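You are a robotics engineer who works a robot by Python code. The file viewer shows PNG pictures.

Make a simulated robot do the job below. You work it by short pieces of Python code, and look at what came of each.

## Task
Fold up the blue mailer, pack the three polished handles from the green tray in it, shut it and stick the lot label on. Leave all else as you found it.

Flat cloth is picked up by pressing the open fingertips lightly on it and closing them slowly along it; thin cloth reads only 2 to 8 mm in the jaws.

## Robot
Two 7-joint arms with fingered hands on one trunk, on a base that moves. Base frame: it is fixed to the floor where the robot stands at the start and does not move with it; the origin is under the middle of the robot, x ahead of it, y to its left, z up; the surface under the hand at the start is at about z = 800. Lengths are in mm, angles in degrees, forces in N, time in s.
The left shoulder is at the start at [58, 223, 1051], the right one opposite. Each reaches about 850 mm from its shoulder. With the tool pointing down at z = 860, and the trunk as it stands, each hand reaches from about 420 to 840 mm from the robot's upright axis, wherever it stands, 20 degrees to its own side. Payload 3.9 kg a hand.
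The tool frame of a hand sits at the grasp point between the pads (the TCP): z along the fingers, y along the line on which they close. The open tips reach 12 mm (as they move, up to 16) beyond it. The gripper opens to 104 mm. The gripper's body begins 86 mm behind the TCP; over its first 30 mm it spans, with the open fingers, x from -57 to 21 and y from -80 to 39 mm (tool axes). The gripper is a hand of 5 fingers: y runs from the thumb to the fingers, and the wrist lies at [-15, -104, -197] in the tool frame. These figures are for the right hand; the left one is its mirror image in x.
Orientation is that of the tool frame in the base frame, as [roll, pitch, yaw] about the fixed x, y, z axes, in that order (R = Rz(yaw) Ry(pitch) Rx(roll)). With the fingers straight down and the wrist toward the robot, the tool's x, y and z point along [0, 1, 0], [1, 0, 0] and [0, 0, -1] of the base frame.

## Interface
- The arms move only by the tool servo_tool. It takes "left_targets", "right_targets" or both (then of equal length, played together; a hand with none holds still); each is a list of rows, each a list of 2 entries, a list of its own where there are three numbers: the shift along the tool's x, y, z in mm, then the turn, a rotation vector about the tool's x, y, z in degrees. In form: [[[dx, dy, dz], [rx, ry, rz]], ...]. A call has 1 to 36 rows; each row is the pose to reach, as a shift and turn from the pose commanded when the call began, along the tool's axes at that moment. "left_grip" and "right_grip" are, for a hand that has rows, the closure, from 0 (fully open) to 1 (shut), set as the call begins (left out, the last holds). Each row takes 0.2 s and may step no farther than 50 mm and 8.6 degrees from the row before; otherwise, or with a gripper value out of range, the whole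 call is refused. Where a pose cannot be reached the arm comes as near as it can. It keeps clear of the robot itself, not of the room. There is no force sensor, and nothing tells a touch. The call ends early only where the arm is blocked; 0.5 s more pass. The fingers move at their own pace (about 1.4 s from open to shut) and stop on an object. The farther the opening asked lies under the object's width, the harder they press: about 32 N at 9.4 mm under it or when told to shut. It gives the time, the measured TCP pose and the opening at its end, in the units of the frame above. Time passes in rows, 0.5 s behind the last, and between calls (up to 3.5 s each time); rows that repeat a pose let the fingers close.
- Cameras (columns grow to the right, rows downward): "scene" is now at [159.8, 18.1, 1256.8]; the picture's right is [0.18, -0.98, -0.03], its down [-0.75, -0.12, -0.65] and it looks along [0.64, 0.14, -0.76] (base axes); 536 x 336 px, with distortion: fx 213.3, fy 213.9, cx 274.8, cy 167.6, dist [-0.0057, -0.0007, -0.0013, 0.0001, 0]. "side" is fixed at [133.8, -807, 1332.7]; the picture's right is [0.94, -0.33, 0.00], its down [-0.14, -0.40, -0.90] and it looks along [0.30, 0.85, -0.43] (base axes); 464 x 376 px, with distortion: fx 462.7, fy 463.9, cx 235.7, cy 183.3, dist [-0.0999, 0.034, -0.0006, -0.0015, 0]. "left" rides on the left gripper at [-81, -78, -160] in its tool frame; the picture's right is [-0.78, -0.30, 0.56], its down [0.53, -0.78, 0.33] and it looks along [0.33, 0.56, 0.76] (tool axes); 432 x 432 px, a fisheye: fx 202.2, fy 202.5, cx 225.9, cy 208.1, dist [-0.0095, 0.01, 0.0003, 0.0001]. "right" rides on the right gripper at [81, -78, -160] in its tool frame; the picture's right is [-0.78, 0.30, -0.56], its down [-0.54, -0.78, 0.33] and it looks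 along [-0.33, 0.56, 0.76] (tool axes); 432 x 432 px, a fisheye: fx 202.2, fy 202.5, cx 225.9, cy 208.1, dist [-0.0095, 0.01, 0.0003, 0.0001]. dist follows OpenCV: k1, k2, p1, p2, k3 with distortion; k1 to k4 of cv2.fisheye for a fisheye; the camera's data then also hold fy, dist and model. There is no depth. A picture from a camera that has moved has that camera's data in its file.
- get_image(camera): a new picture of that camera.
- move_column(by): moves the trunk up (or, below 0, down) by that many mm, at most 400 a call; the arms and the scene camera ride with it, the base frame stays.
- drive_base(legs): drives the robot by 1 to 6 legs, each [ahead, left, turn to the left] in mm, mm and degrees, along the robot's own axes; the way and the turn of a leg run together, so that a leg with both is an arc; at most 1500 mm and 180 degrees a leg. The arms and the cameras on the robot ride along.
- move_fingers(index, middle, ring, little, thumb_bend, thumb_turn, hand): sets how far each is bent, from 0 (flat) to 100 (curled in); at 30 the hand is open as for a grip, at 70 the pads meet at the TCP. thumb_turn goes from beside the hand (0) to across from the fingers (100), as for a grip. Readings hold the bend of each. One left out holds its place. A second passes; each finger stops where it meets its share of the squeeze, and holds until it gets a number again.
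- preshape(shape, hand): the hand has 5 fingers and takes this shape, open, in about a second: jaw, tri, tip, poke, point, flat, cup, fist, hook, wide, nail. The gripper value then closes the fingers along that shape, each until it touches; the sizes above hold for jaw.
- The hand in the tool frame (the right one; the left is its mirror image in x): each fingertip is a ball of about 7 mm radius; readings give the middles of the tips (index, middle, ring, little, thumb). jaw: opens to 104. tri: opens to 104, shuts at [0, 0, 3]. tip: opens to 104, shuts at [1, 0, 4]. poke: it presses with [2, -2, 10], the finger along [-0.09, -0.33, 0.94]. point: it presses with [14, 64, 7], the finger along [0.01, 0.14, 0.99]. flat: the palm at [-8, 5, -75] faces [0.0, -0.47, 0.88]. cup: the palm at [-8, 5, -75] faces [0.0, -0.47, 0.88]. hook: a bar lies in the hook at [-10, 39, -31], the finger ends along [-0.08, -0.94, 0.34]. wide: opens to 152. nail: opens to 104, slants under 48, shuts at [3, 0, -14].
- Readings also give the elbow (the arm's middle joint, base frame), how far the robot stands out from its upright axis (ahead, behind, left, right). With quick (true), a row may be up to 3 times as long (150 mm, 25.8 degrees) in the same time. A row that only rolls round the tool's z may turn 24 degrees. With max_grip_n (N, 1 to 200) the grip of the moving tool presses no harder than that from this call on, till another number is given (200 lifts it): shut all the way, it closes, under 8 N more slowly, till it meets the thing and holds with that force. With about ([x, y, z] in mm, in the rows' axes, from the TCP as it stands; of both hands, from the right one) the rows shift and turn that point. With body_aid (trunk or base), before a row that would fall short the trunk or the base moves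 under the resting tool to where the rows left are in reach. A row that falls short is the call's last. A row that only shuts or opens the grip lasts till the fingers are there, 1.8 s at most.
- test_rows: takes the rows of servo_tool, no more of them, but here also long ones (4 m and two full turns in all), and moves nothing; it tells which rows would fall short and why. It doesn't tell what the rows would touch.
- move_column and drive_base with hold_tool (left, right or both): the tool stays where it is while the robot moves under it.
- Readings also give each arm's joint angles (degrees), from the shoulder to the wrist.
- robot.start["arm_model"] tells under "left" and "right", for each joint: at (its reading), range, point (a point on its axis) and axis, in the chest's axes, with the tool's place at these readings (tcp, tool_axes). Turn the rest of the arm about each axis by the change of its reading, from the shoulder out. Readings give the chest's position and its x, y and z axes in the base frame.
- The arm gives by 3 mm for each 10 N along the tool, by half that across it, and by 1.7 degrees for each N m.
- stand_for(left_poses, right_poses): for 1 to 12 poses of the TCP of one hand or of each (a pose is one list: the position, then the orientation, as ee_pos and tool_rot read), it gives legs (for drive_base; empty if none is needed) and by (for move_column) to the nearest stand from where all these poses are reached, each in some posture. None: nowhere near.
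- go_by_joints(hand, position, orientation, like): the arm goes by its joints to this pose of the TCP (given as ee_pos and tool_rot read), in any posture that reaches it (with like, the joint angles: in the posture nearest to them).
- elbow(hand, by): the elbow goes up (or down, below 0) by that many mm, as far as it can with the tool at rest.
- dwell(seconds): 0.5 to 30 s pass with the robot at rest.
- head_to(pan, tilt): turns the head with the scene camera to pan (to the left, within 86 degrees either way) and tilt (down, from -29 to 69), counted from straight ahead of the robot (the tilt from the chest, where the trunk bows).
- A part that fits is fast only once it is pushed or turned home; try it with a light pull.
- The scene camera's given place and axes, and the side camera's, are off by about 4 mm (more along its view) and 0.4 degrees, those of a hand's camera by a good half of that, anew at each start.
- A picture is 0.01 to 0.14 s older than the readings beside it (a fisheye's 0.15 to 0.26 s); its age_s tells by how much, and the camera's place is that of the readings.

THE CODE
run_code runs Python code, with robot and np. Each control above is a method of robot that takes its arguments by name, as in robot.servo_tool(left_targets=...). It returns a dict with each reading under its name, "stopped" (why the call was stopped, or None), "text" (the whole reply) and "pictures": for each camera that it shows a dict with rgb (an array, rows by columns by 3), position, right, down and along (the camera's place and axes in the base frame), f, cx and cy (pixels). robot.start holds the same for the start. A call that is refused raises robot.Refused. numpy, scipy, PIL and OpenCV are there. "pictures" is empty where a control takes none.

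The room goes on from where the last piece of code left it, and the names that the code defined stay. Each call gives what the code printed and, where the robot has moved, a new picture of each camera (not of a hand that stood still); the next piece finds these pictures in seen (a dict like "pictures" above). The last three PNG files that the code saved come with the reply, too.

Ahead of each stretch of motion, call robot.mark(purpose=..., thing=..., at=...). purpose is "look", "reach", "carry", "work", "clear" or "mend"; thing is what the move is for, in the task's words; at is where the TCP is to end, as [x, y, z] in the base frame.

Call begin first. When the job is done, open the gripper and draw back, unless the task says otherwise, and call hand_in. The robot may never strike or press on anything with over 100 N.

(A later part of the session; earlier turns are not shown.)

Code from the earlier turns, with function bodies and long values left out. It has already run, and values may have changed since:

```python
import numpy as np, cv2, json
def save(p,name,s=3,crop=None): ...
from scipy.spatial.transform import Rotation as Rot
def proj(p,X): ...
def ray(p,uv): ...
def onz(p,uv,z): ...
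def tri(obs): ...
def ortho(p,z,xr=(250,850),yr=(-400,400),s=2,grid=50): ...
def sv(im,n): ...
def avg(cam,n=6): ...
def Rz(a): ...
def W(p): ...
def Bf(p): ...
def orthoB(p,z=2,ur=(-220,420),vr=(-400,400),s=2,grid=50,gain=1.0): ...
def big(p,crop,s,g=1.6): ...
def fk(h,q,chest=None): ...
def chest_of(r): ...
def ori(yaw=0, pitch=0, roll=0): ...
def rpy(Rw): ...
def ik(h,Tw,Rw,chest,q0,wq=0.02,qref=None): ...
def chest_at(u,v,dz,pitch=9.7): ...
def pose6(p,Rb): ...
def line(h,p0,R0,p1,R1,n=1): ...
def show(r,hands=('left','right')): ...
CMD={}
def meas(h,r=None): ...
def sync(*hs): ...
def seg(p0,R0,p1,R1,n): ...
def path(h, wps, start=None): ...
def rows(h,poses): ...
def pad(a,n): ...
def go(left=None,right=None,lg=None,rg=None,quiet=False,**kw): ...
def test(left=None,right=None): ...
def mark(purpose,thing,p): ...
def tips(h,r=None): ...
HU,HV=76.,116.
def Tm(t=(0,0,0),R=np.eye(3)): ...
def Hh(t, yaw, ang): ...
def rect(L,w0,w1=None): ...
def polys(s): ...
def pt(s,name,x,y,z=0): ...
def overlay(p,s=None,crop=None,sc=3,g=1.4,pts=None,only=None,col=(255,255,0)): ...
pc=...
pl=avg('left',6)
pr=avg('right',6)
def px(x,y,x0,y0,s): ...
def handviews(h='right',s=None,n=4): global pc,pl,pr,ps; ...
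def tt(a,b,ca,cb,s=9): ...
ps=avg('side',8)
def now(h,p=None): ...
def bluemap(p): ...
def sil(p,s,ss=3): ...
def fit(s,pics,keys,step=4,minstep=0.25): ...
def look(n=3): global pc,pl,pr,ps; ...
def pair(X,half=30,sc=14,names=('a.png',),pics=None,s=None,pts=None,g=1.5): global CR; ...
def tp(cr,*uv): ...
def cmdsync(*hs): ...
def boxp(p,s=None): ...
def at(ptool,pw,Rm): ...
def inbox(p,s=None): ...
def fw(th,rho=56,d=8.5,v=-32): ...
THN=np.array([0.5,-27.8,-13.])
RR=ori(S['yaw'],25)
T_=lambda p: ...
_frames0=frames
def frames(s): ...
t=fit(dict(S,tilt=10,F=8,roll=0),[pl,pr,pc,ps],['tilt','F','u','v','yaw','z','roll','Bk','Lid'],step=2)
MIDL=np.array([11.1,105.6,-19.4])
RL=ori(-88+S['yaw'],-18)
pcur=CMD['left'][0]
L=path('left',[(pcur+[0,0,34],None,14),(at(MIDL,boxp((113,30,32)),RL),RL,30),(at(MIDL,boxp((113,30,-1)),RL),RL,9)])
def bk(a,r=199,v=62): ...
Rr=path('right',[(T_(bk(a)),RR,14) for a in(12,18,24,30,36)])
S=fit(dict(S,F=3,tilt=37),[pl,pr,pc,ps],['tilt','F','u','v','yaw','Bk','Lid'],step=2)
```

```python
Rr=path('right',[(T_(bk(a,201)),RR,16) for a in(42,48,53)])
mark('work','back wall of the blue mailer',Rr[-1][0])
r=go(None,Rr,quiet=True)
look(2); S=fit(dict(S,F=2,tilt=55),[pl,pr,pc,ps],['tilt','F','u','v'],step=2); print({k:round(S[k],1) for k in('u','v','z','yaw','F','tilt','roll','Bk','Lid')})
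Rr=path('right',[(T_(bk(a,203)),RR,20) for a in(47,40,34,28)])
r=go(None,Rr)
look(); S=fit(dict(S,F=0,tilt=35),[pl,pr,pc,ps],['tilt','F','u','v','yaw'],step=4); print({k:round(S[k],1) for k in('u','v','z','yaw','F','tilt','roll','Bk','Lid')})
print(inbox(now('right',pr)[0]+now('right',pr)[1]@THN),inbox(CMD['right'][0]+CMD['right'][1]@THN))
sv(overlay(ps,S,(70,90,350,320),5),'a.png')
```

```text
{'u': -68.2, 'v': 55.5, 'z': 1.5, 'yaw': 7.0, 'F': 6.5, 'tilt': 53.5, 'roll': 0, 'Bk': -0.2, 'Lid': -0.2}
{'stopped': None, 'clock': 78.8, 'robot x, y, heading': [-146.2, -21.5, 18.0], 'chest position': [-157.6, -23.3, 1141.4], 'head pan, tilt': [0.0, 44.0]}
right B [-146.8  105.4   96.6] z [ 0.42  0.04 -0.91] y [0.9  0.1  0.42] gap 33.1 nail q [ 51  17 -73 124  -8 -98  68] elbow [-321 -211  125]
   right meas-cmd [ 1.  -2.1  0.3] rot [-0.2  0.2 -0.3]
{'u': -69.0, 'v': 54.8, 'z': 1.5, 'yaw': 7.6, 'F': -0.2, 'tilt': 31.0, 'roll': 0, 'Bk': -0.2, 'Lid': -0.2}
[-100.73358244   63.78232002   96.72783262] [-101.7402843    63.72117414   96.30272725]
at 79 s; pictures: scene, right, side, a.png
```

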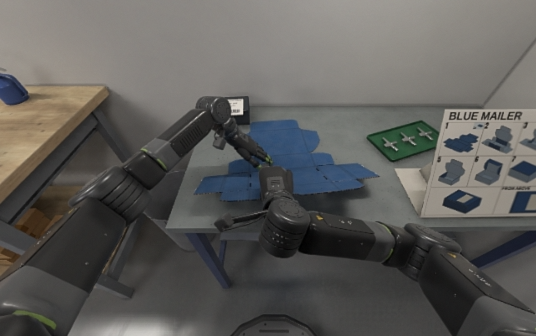

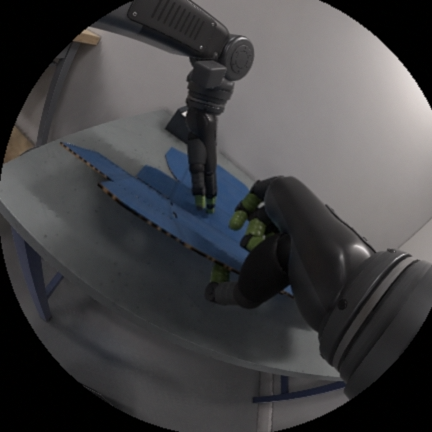

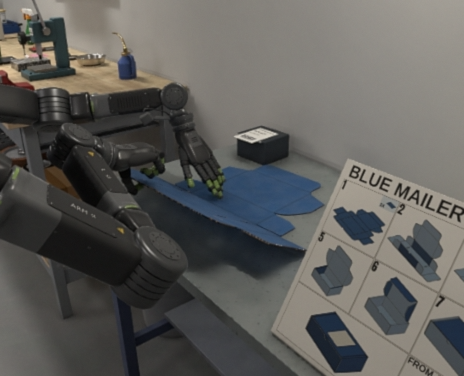

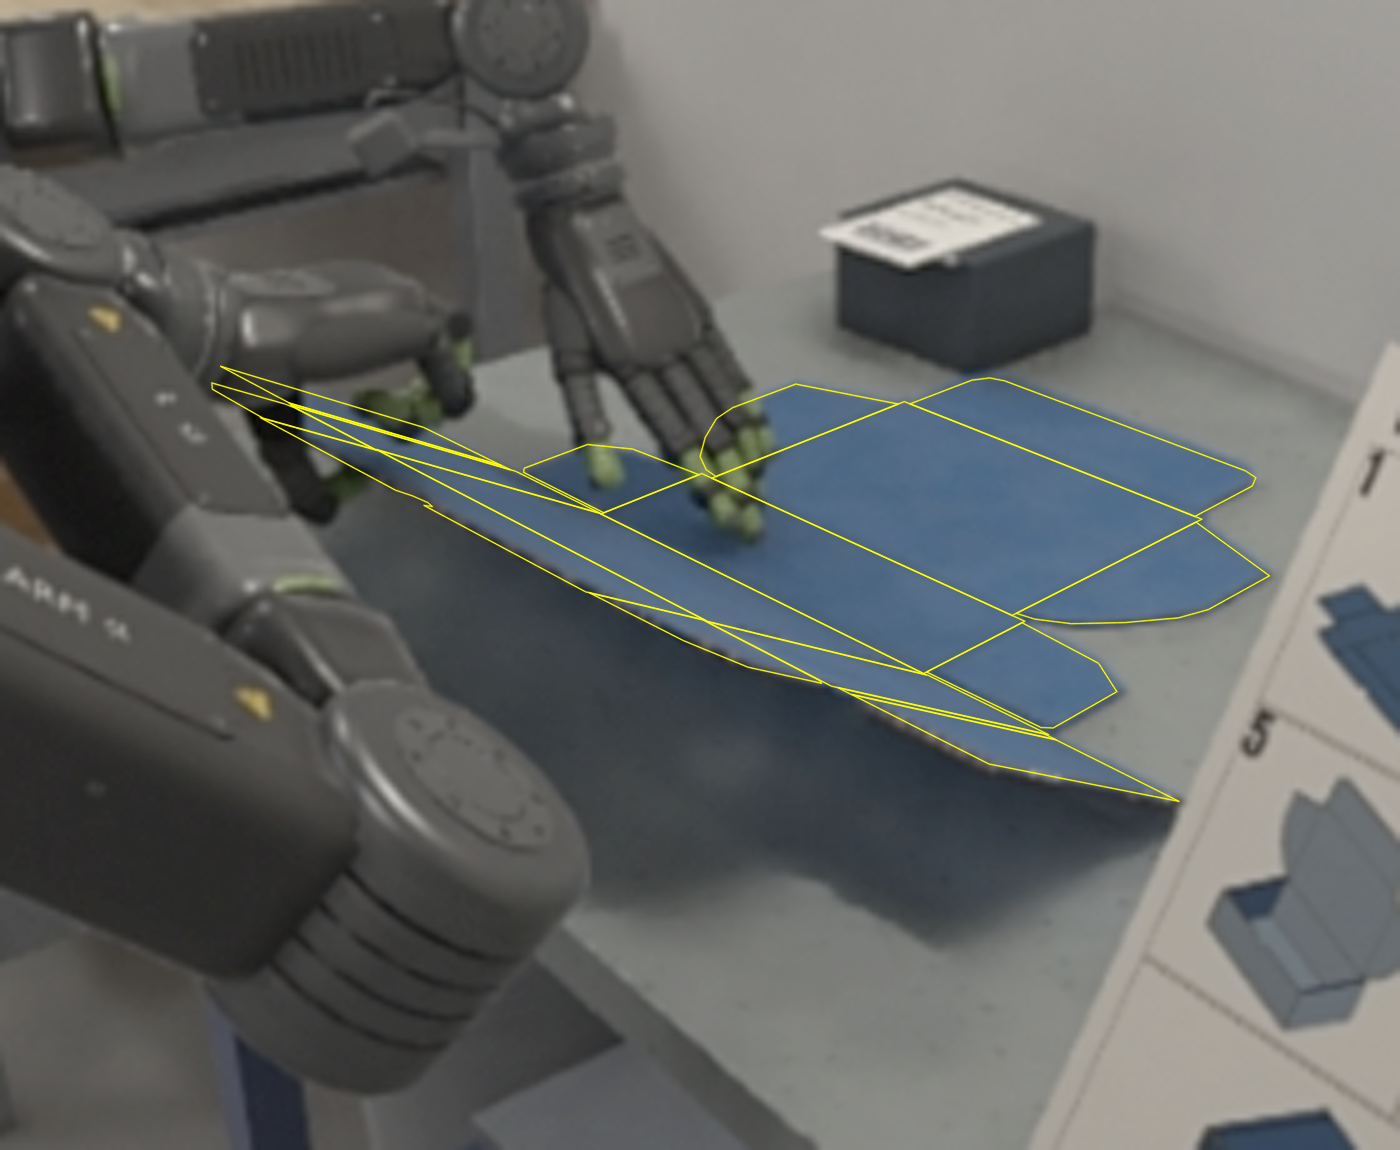

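```python
S.update(yaw=7.2)
pcur=CMD['left'][0]
RL=ori(-90+S['yaw'],-18)
L=path('left',[(pcur+[-5,0,45],None,18),(at(MIDL,boxp((45,30,85)),RL),RL,25)])
Rr=path('right',[(T_(bk(28,203)),RR,20),(T_(bk(28,203)),RR,20),(T_(bk(22,200)),RR,12),(T_(bk(15,198,50)),RR,12)])
mark('reach','bottom panel of the blue mailer',L[-1][0])
r=go(L,Rr)
r=robot.move_fingers(index=11,ring=11,thumb_bend=85,thumb_turn=55,hand='left'); show(r,()); print(r['left_fingertips'],r['left_bend'])
look(); S=fit(dict(S,F=0,tilt=17,Bk=8),[pl,pr,pc,ps],['tilt','Bk','F','u','v','yaw'],step=4); print({k:round(S[k],1) for k in('u','v','z','yaw','F','tilt','roll','Bk','Lid')})
print(inbox(now('right',pr)[0]+now('right',pr)[1]@THN)); print(np.round(inbox(tips('left'))))
sv(overlay(ps,S,(70,90,350,320),5),'a.png')
```

```text
{'stopped': None, 'clock': 81.1, 'robot x, y, heading': [-146.2, -21.5, 18.0], 'chest position': [-155.9, -24.1, 1140.0], 'head pan, tilt': [0.0, 44.0]}
left B [-53.2 195.3  98.3] z [-0.04  0.3  -0.95] y [ 0.12 -0.94 -0.31] gap 49.8 fingers q [ 74  23 -58  76  77 -92 -38] elbow [-268  420  242]
right B [-158.4   94.3   50. ] z [ 0.42  0.04 -0.91] y [0.9  0.1  0.42] gap 33.5 nail q [ 46  21 -76 124 -14 -94  71] elbow [-346 -233  104]
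   left meas-cmd [-0.8  1.  -0.9] rot [-0.2  0.2  0. ]
   right meas-cmd [ 0.7  1.2 -2.2] rot [-0.2  0.3 -0.3]
{'stopped': None, 'clock': 82.4, 'robot x, y, heading': [-146.2, -21.6, 18.0], 'chest position': [-155.9, -24.1, 1140.0], 'head pan, tilt': [0.0, 44.0]}
[[-8.5, 83.9, -11.0], [11.4, 105.0, -18.9], [31.2, 85.4, -11.8], [53.9, 73.2, -33.1], [-55.7, 23.7, -30.8]] [12.0, 1.0, 11.0, 4.0, 91.0, 29.0]
{'u': -67.2, 'v': 54.0, 'z': 1.5, 'yaw': 7.5, 'F': 0.2, 'tilt': 21.2, 'roll': 0, 'Bk': 0.2, 'Lid': -0.2}
[-116.82784872   51.7052372    51.63312028]
[[ 24.  55.  83.]
 [ 44.  33.  84.]
 [ 63.  54.  83.]
 [ 86.  59. 107.]
 [-23. 107. 121.]]
at 82 s; pictures: scene, right, left, side, a.png
```

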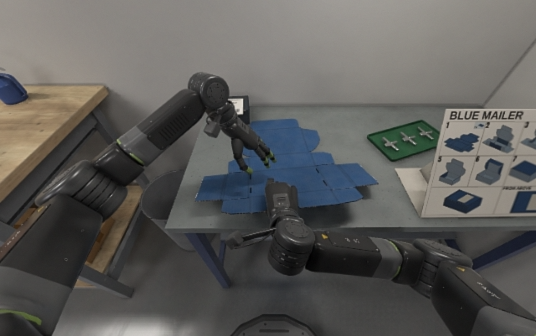

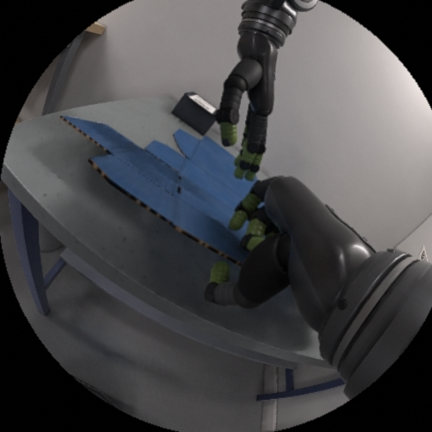

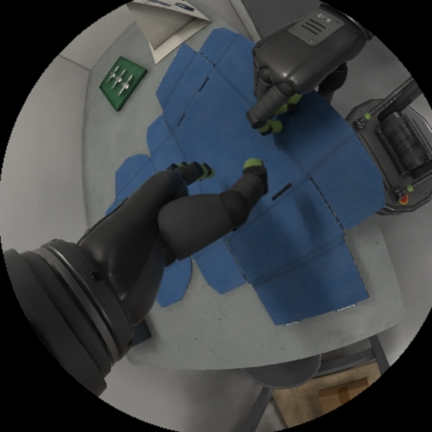

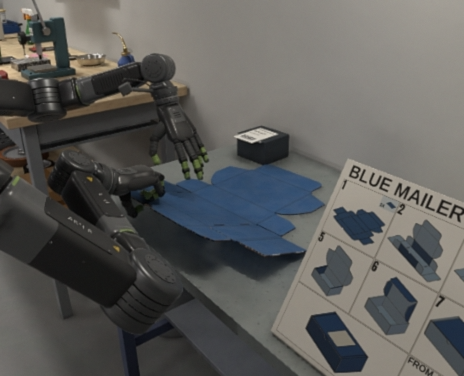

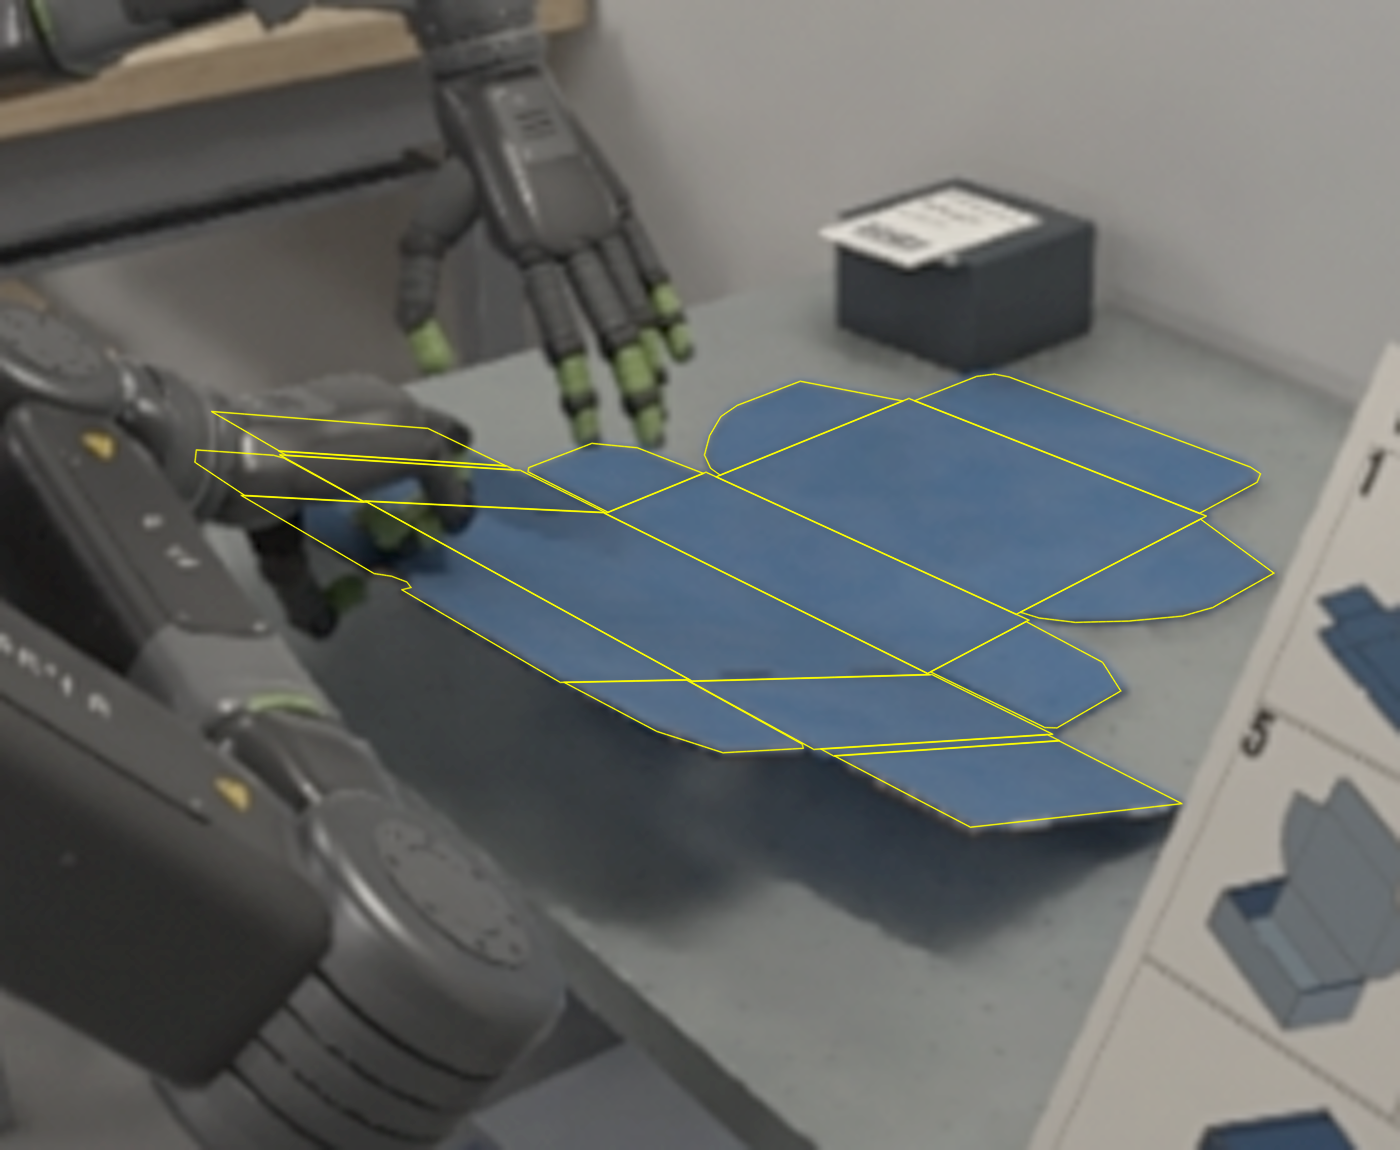

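```python
r=robot.move_fingers(thumb_bend=90,thumb_turn=90,hand='left'); show(r,()); print(r['left_fingertips'],r['left_bend'])
print(np.round(inbox(tips('left'))))
```

```text
{'stopped': None, 'clock': 83.7, 'robot x, y, heading': [-146.2, -21.6, 18.0], 'chest position': [-155.9, -24.1, 1140.0], 'head pan, tilt': [0.0, 44.0]}
[[-8.5, 83.9, -11.0], [11.4, 105.0, -18.9], [31.2, 85.4, -11.8], [53.9, 73.2, -33.1], [-44.5, 26.7, -29.0]] [12.0, 1.0, 11.0, 4.0, 97.0, 29.0]
[[ 24.  55.  83.]
 [ 44.  33.  84.]
 [ 63.  54.  83.]
 [ 86.  59. 107.]
 [-12. 104. 118.]]
at 84 s; pictures: scene, left, side
```

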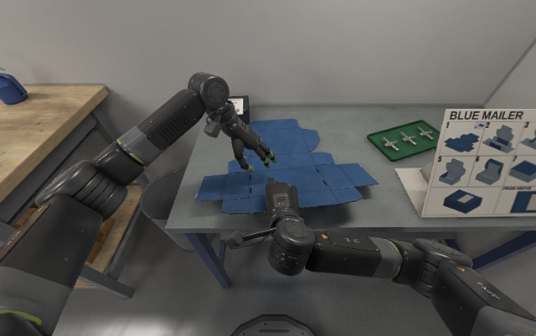

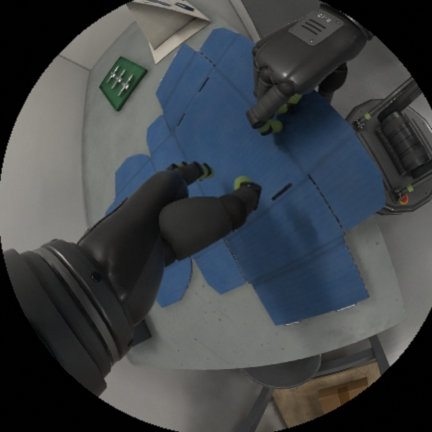

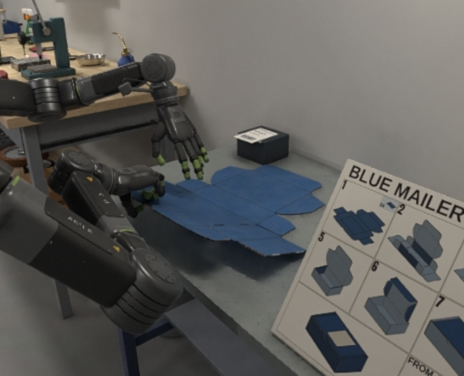

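```python
S.update(tilt=0,Bk=21,F=0,Lid=0,yaw=7.3)
RL=ori(-110+S['yaw'],-18)
MIDL=np.array([11.4,105.0,-18.9])
L=path('left',[(at(MIDL,boxp((2,15,42)),RL),RL,18),(at(MIDL,boxp((-2,15,8)),RL),RL,7),(at(MIDL,boxp((-2,15,0)),RL),RL,4)])
Rr=path('right',[(T_(fw(40,52,8.5,-35)),RR,24)])
n=len(L); Rr=pad(Rr,n)+[(T_(fw(a,52,8.5,-35)),RR) for a in(50,60,70)]
test(L,Rr)
mark('work','front wall of the blue mailer',Rr[-1][0])
r=go(L,Rr)
look(); S=fit(dict(S,F=70,tilt=0),[pl,pr,pc,ps],['F','Bk','tilt','u','v','yaw'],step=4); print({k:round(S[k],1) for k in('u','v','z','yaw','F','tilt','roll','Bk','Lid')})
print(inbox(now('right',pr)[0]+now('right',pr)[1]@THN)); print(np.round(inbox(tips('left'))))
sv(overlay(ps,S,(70,90,350,320),5),'a.png');sv(overlay(pl,S,None,3),'b.png')
```

```text
every row is in reach
left fingertips at the last pose, as now bent (base frame): [[330.0, 140.0, 800.0], [353.0, 120.0, 800.0], [370.0, 142.0, 800.0], [393.0, 149.0, 823.0], [291.0, 186.0, 834.0]]
right fingertips at the last pose, as now bent (base frame): [[325.0, 53.0, 870.0], [293.0, 27.0, 888.0], [294.0, 10.0, 894.0], [295.0, -3.0, 899.0], [284.0, 34.0, 850.0]]
{'stopped': None, 'clock': 86.8, 'robot x, y, heading': [-146.2, -21.6, 18.0], 'chest position': [-157.0, -24.5, 1141.2], 'head pan, tilt': [0.0, 44.0]}
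left B [-57.6 173.4  20. ] z [ 0.06  0.26 -0.96] y [-0.21 -0.94 -0.27] gap 55.1 fingers q [ 68  19 -61  68  78 -87 -61] elbow [-274  402  208]
right B [-135.     8.6   45.2] z [ 0.42  0.04 -0.91] y [0.9  0.11 0.42] gap 33.6 nail q [ 45  37 -72 128  -8 -81  73] elbow [-372 -319  140]
   left meas-cmd [ 1.5 -0.8  5.5] rot [-2.4  0.2  0.3]
   right meas-cmd [-1.8 -0.9 -1.7] rot [-0.3 -0.1 -0.2]
{'u': -64.8, 'v': 52.5, 'z': 1.5, 'yaw': 8.8, 'F': 60.8, 'tilt': 1.5, 'roll': 0, 'Bk': 14.8, 'Lid': 0}
[-106.93163067  -32.2570371    45.99857828]
[[-15.  40.  10.]
 [ -2.  14.  11.]
 [ 24.  25.  10.]
 [ 47.  25.  32.]
 [-30. 102.  42.]]
at 87 s; pictures: scene, right, left, side, a.png, b.png
```

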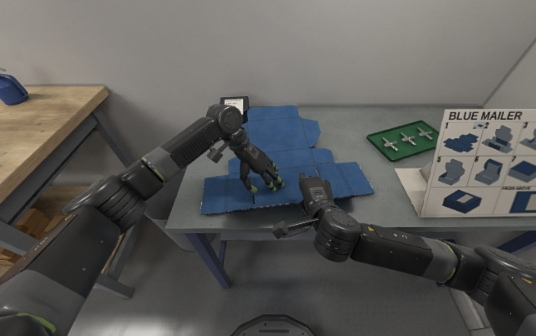

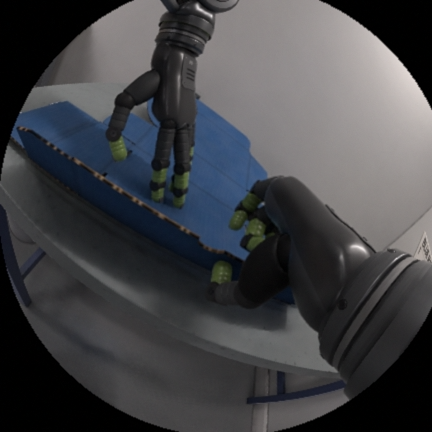

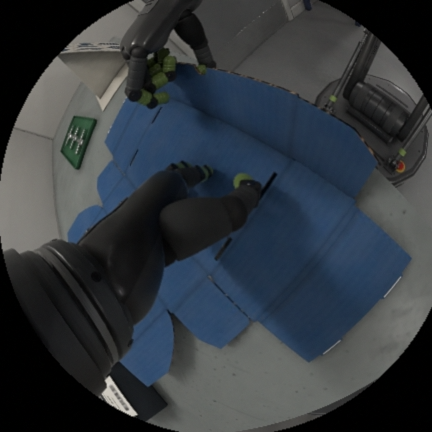

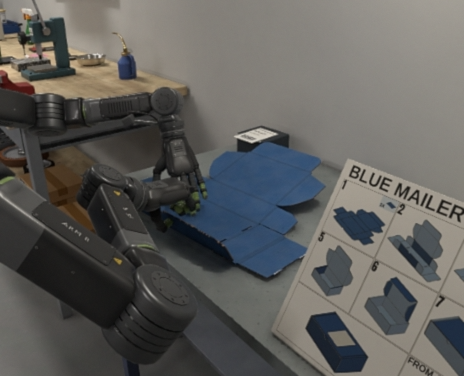

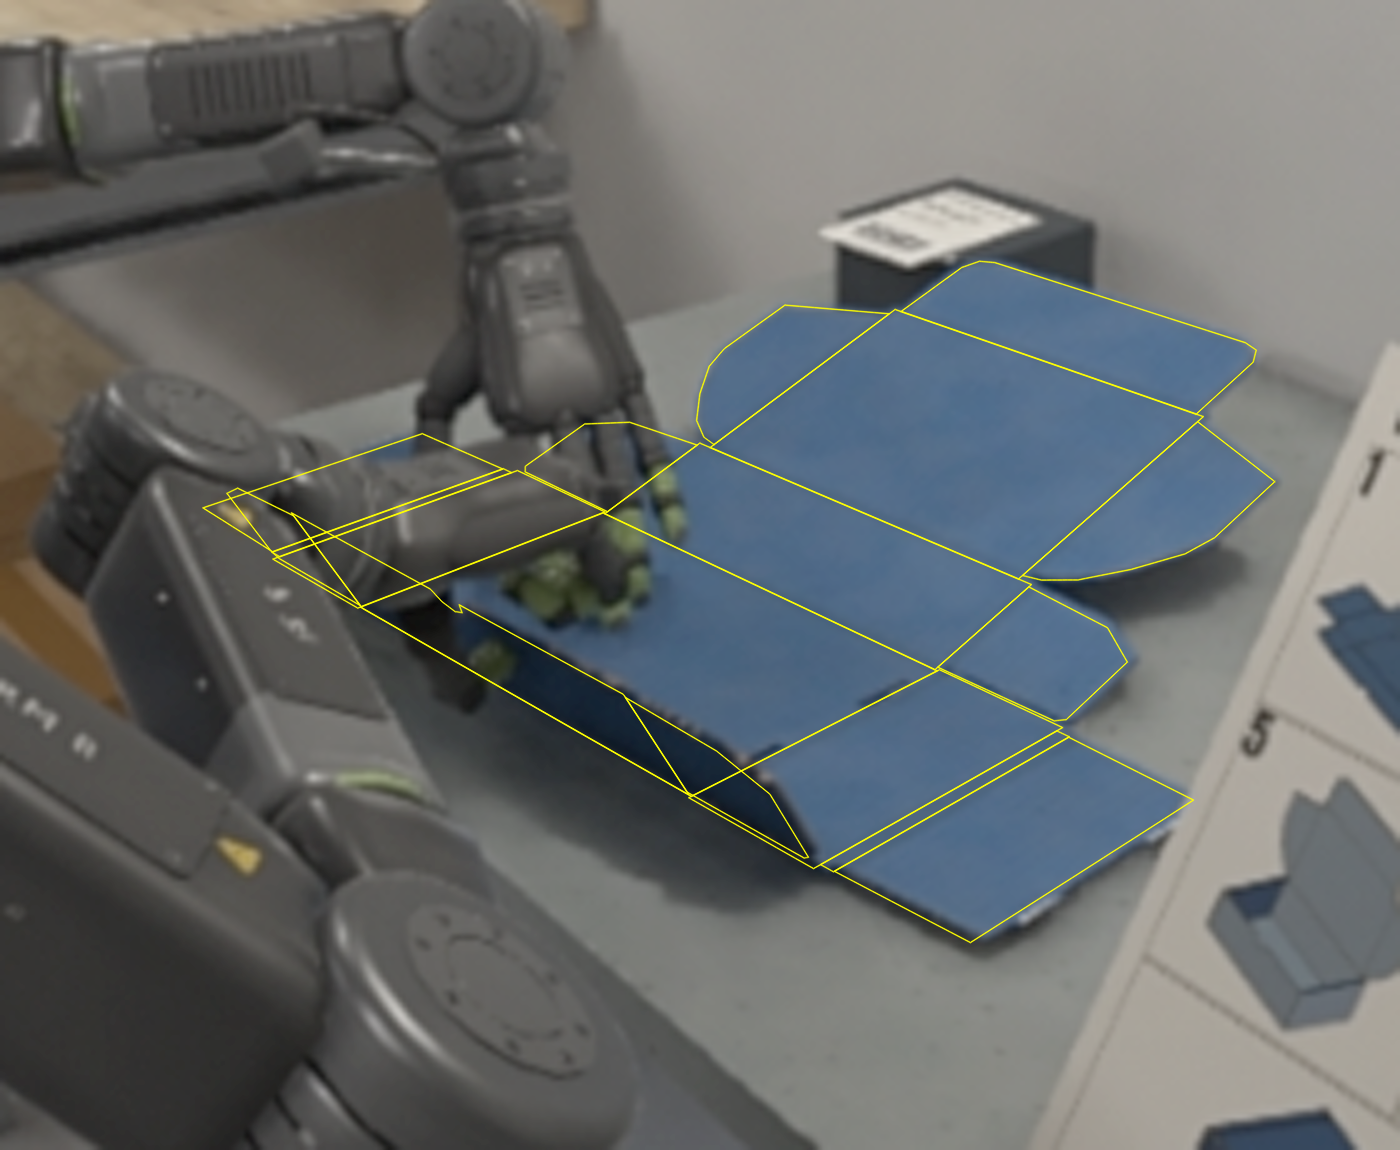

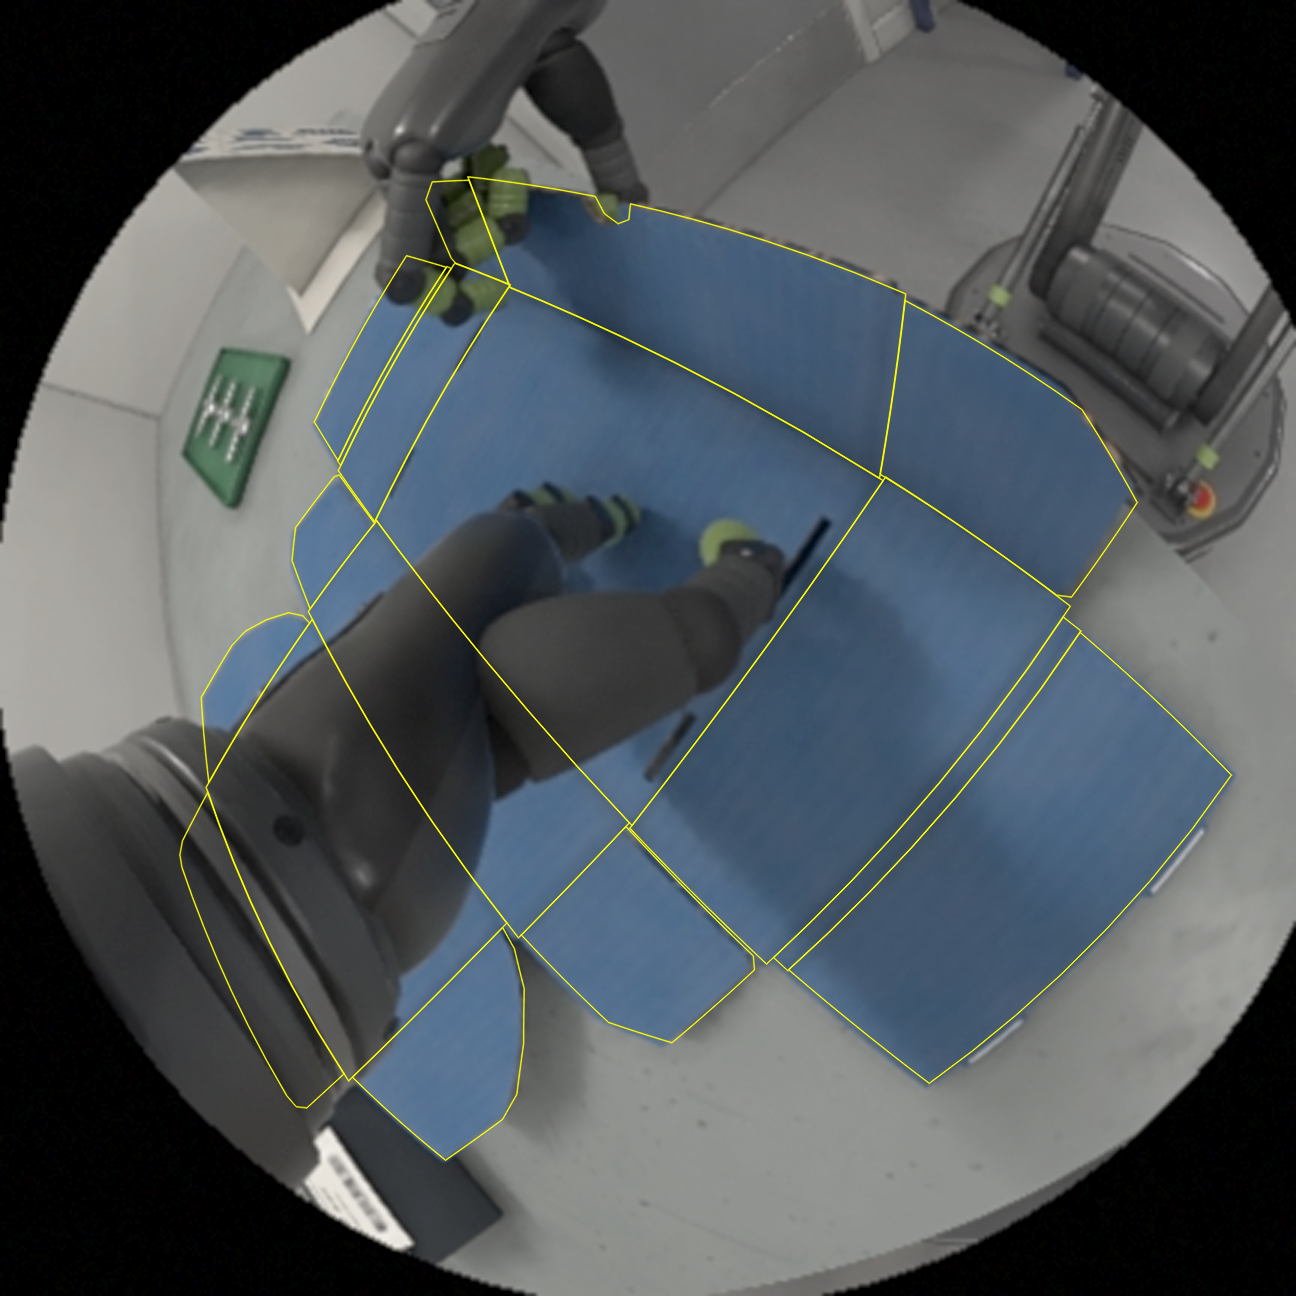

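```python
Rr=[(T_(fw(a,54,9,-30)),RR) for a in(74,82,90,98,106,112,116)]
mark('work','front wall of the blue mailer',Rr[-1][0])
r=go(None,Rr,quiet=True)
look(2); S=fit(dict(S,F=110,tilt=0),[pl,pr,pc,ps],['F','Bk','u','v','yaw'],step=4); print({k:round(S[k],1) for k in('u','v','z','yaw','F','tilt','roll','Bk','Lid')})
sv(overlay(pl,S,None,3),'c.png')
Rr=[(T_(fw(a,54,9,-30)),RR) for a in(105,92,78,64,52)]
r=go(None,Rr)
look(); S=fit(dict(S,F=75,tilt=0),[pl,pr,pc,ps],['F','Bk','u','v','yaw'],step=4); print({k:round(S[k],1) for k in('u','v','z','yaw','F','tilt','roll','Bk','Lid')})
print(inbox(now('right',pr)[0]+now('right',pr)[1]@THN))
sv(overlay(ps,S,(70,90,350,320),5),'a.png');sv(overlay(pl,S,None,3),'b.png')
```

```text
{'u': -65.2, 'v': 52.5, 'z': 1.5, 'yaw': 8.9, 'F': 110, 'tilt': 0, 'roll': 0, 'Bk': 14.5, 'Lid': 0}
{'stopped': None, 'clock': 90.3, 'robot x, y, heading': [-146.2, -21.5, 18.0], 'chest position': [-154.7, -24.7, 1140.6], 'head pan, tilt': [0.0, 44.0]}
right B [-146.9    9.4   39.2] z [ 0.42  0.05 -0.91] y [0.9  0.1  0.42] gap 32.7 nail q [ 44  38 -74 129 -10 -82  74] elbow [-377 -318  135]
   right meas-cmd [-1.9  1.3  1.2] rot [-0.1  0.2 -0.3]
{'u': -65.8, 'v': 51.5, 'z': 1.5, 'yaw': 8.9, 'F': 65.8, 'tilt': 0, 'roll': 0, 'Bk': 15.0, 'Lid': 0}
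[-116.30494174  -29.64698799   38.92502259]
at 90 s; pictures: scene, right, left, side, c.png, a.png, b.png
```

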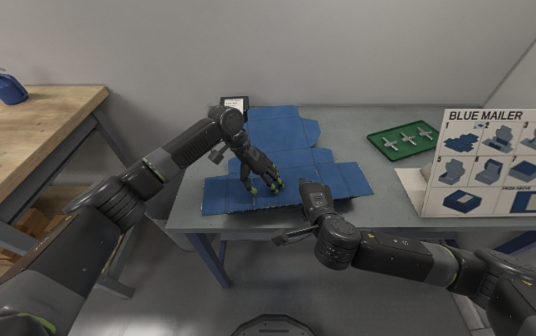

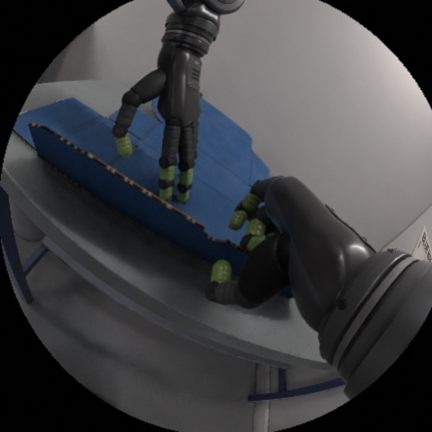

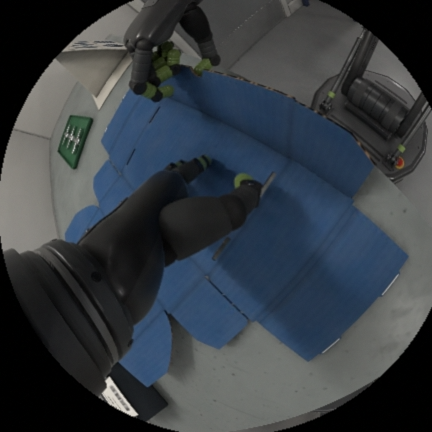

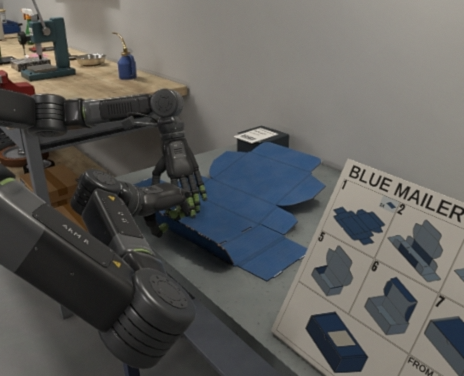

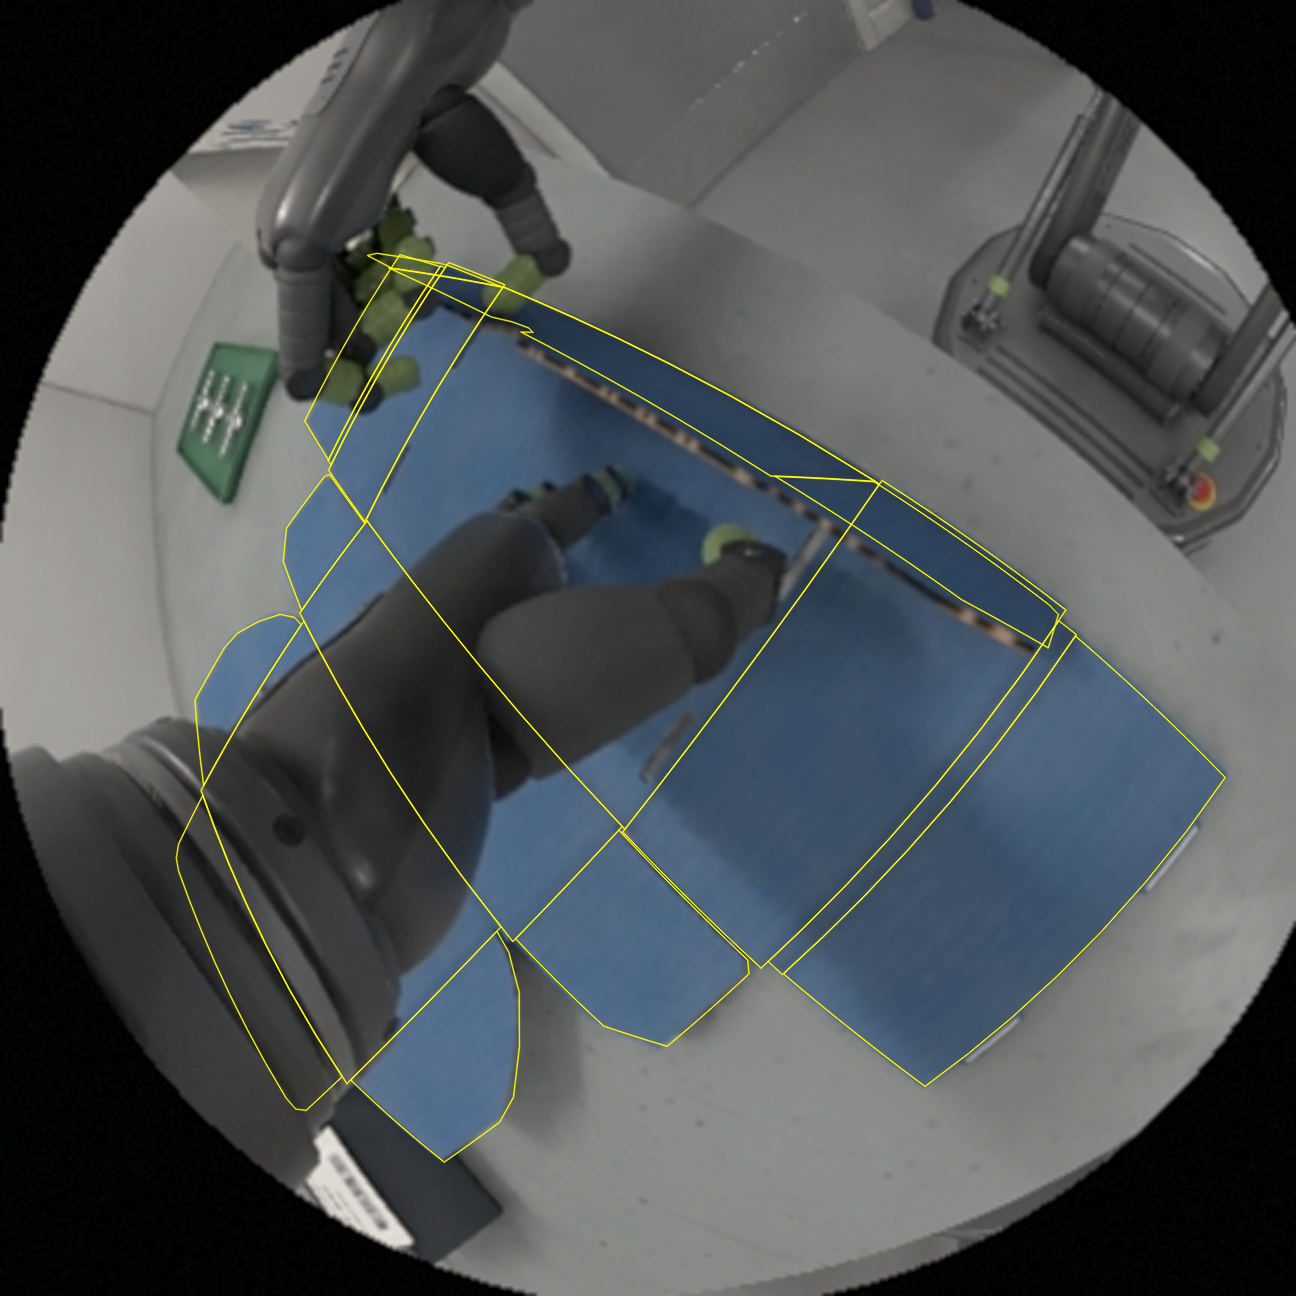

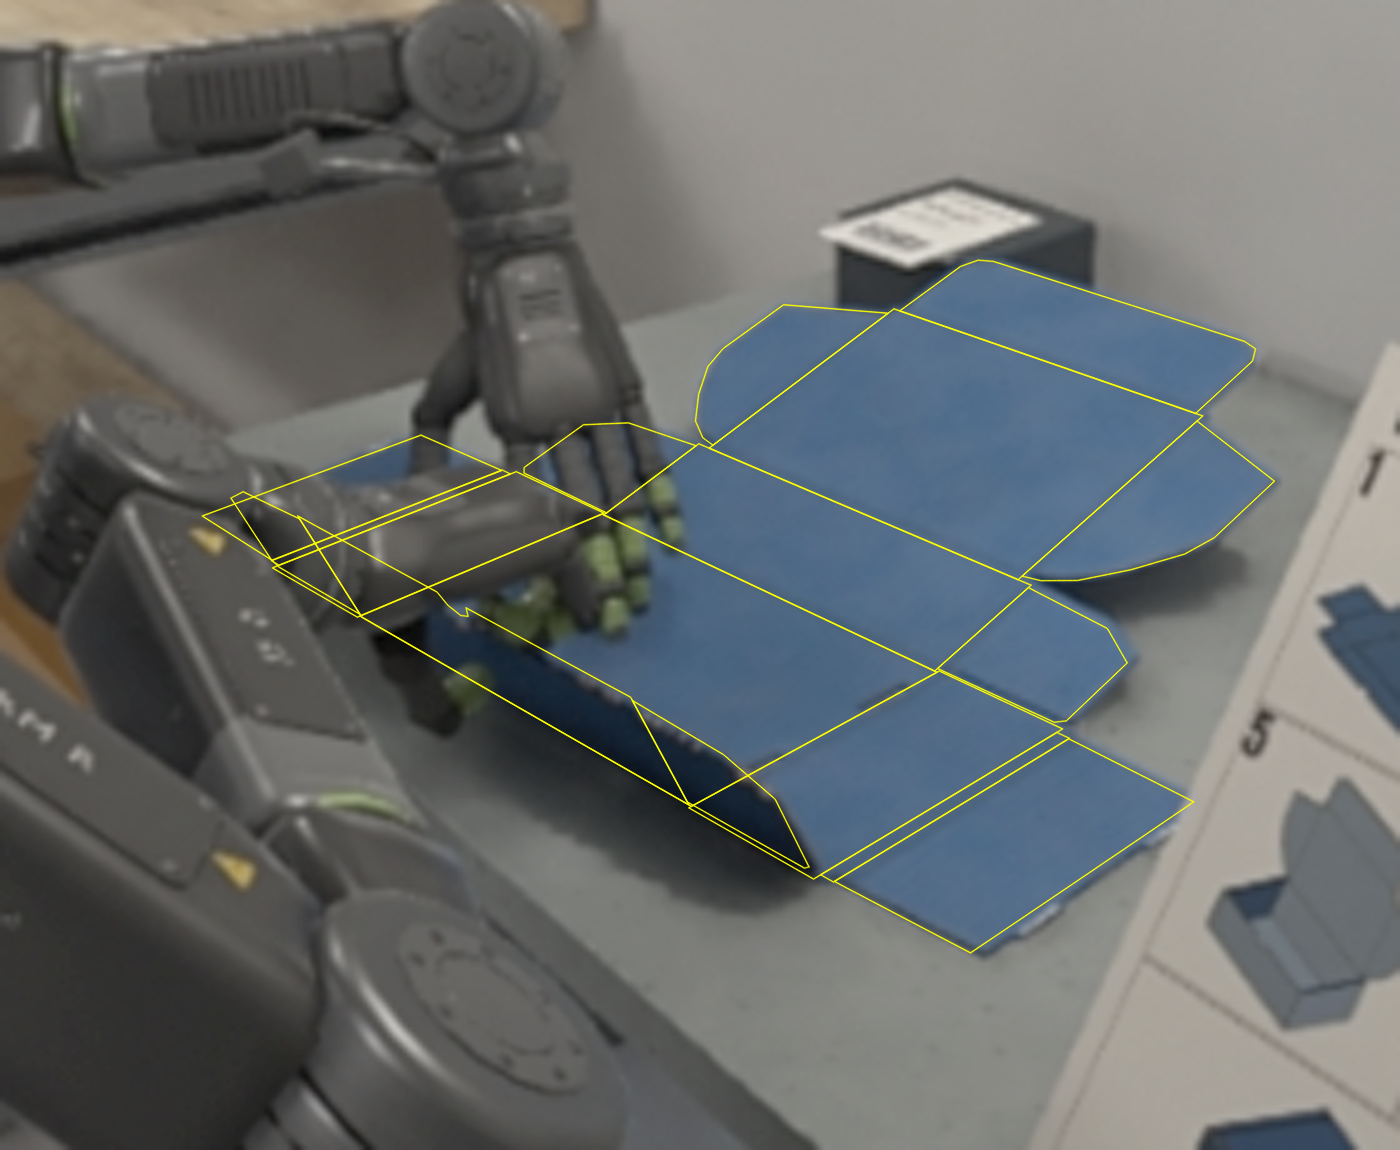

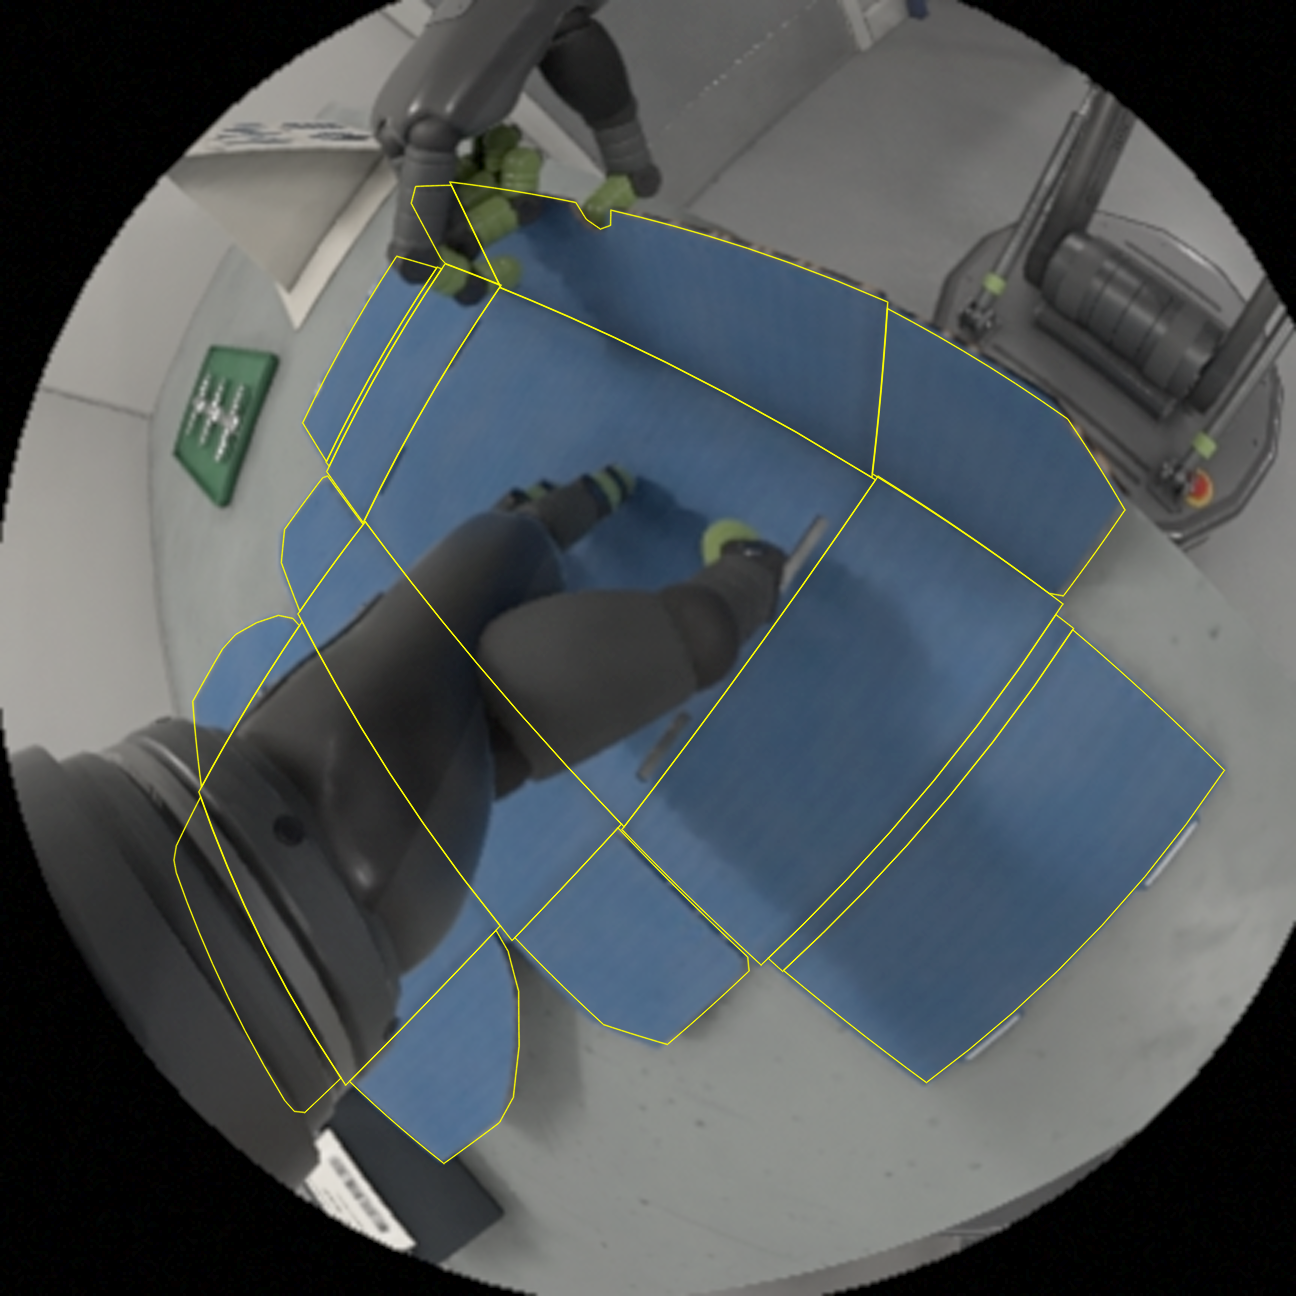

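```python
RL=ori(-110+S['yaw'],-18); RR=ori(S['yaw'],25)
pcur=CMD['left'][0]
L=path('left',[(pcur+[0,0,15],None,8),(at(MIDL,boxp((42,35,13)),RL),RL,18),(at(MIDL,boxp((42,35,0)),RL),RL,7)])
n=len(L)
Rr=[CMD['right']]*n+[(T_(fw(a,52,10,-40)),RR) for a in(66,80,94,108,120,131,141,149,155,155,155)]
mark('work','front wall of the blue mailer',Rr[-1][0])
r=go(L,Rr,quiet=True)
look(2); S=fit(dict(S,F=155),[pl,pr,pc,ps],['Bk','u','v','yaw'],step=2); print({k:round(S[k],1) for k in('u','v','z','yaw','F','tilt','roll','Bk','Lid')})
sv(overlay(pl,S,None,3),'c.png')
Rr=[(T_(fw(a,52,10,-40)),RR) for a in(143,128,112,96,82,72)]
r=go(None,Rr)
look(); S=fit(dict(S,F=90,tilt=0),[pl,pr,pc,ps],['F','Bk','u','v','yaw'],step=4); print({k:round(S[k],1) for k in('u','v','z','yaw','F','tilt','roll','Bk','Lid')})
print(inbox(now('right',pr)[0]+now('right',pr)[1]@THN))
sv(overlay(ps,S,(70,90,350,320),5),'a.png');sv(overlay(pl,S,None,3),'b.png')
```

```text
{'u': -62.2, 'v': 48.0, 'z': 1.5, 'yaw': 9.5, 'F': 155, 'tilt': 0, 'roll': 0, 'Bk': 14.8, 'Lid': 0}
{'stopped': None, 'clock': 96.1, 'robot x, y, heading': [-146.2, -21.6, 18.0], 'chest position': [-156.3, -23.6, 1139.8], 'head pan, tilt': [0.0, 44.0]}
right B [-124.1   -5.1   47.3] z [ 0.42  0.06 -0.91] y [0.9  0.14 0.42] gap 33.2 nail q [ 46  41 -71 128  -5 -76  72] elbow [-375 -337  152]
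   right meas-cmd [ 1.4 -1.2 -0. ] rot [-0.1 -0.  -0.2]
{'u': -62.8, 'v': 49.5, 'z': 1.5, 'yaw': 9.2, 'F': 97.0, 'tilt': 0, 'roll': 0, 'Bk': 14.8, 'Lid': 0}
[-100.17133348  -43.13042463   46.55393754]
at 96 s; pictures: scene, right, left, side, c.png, a.png, b.png
```

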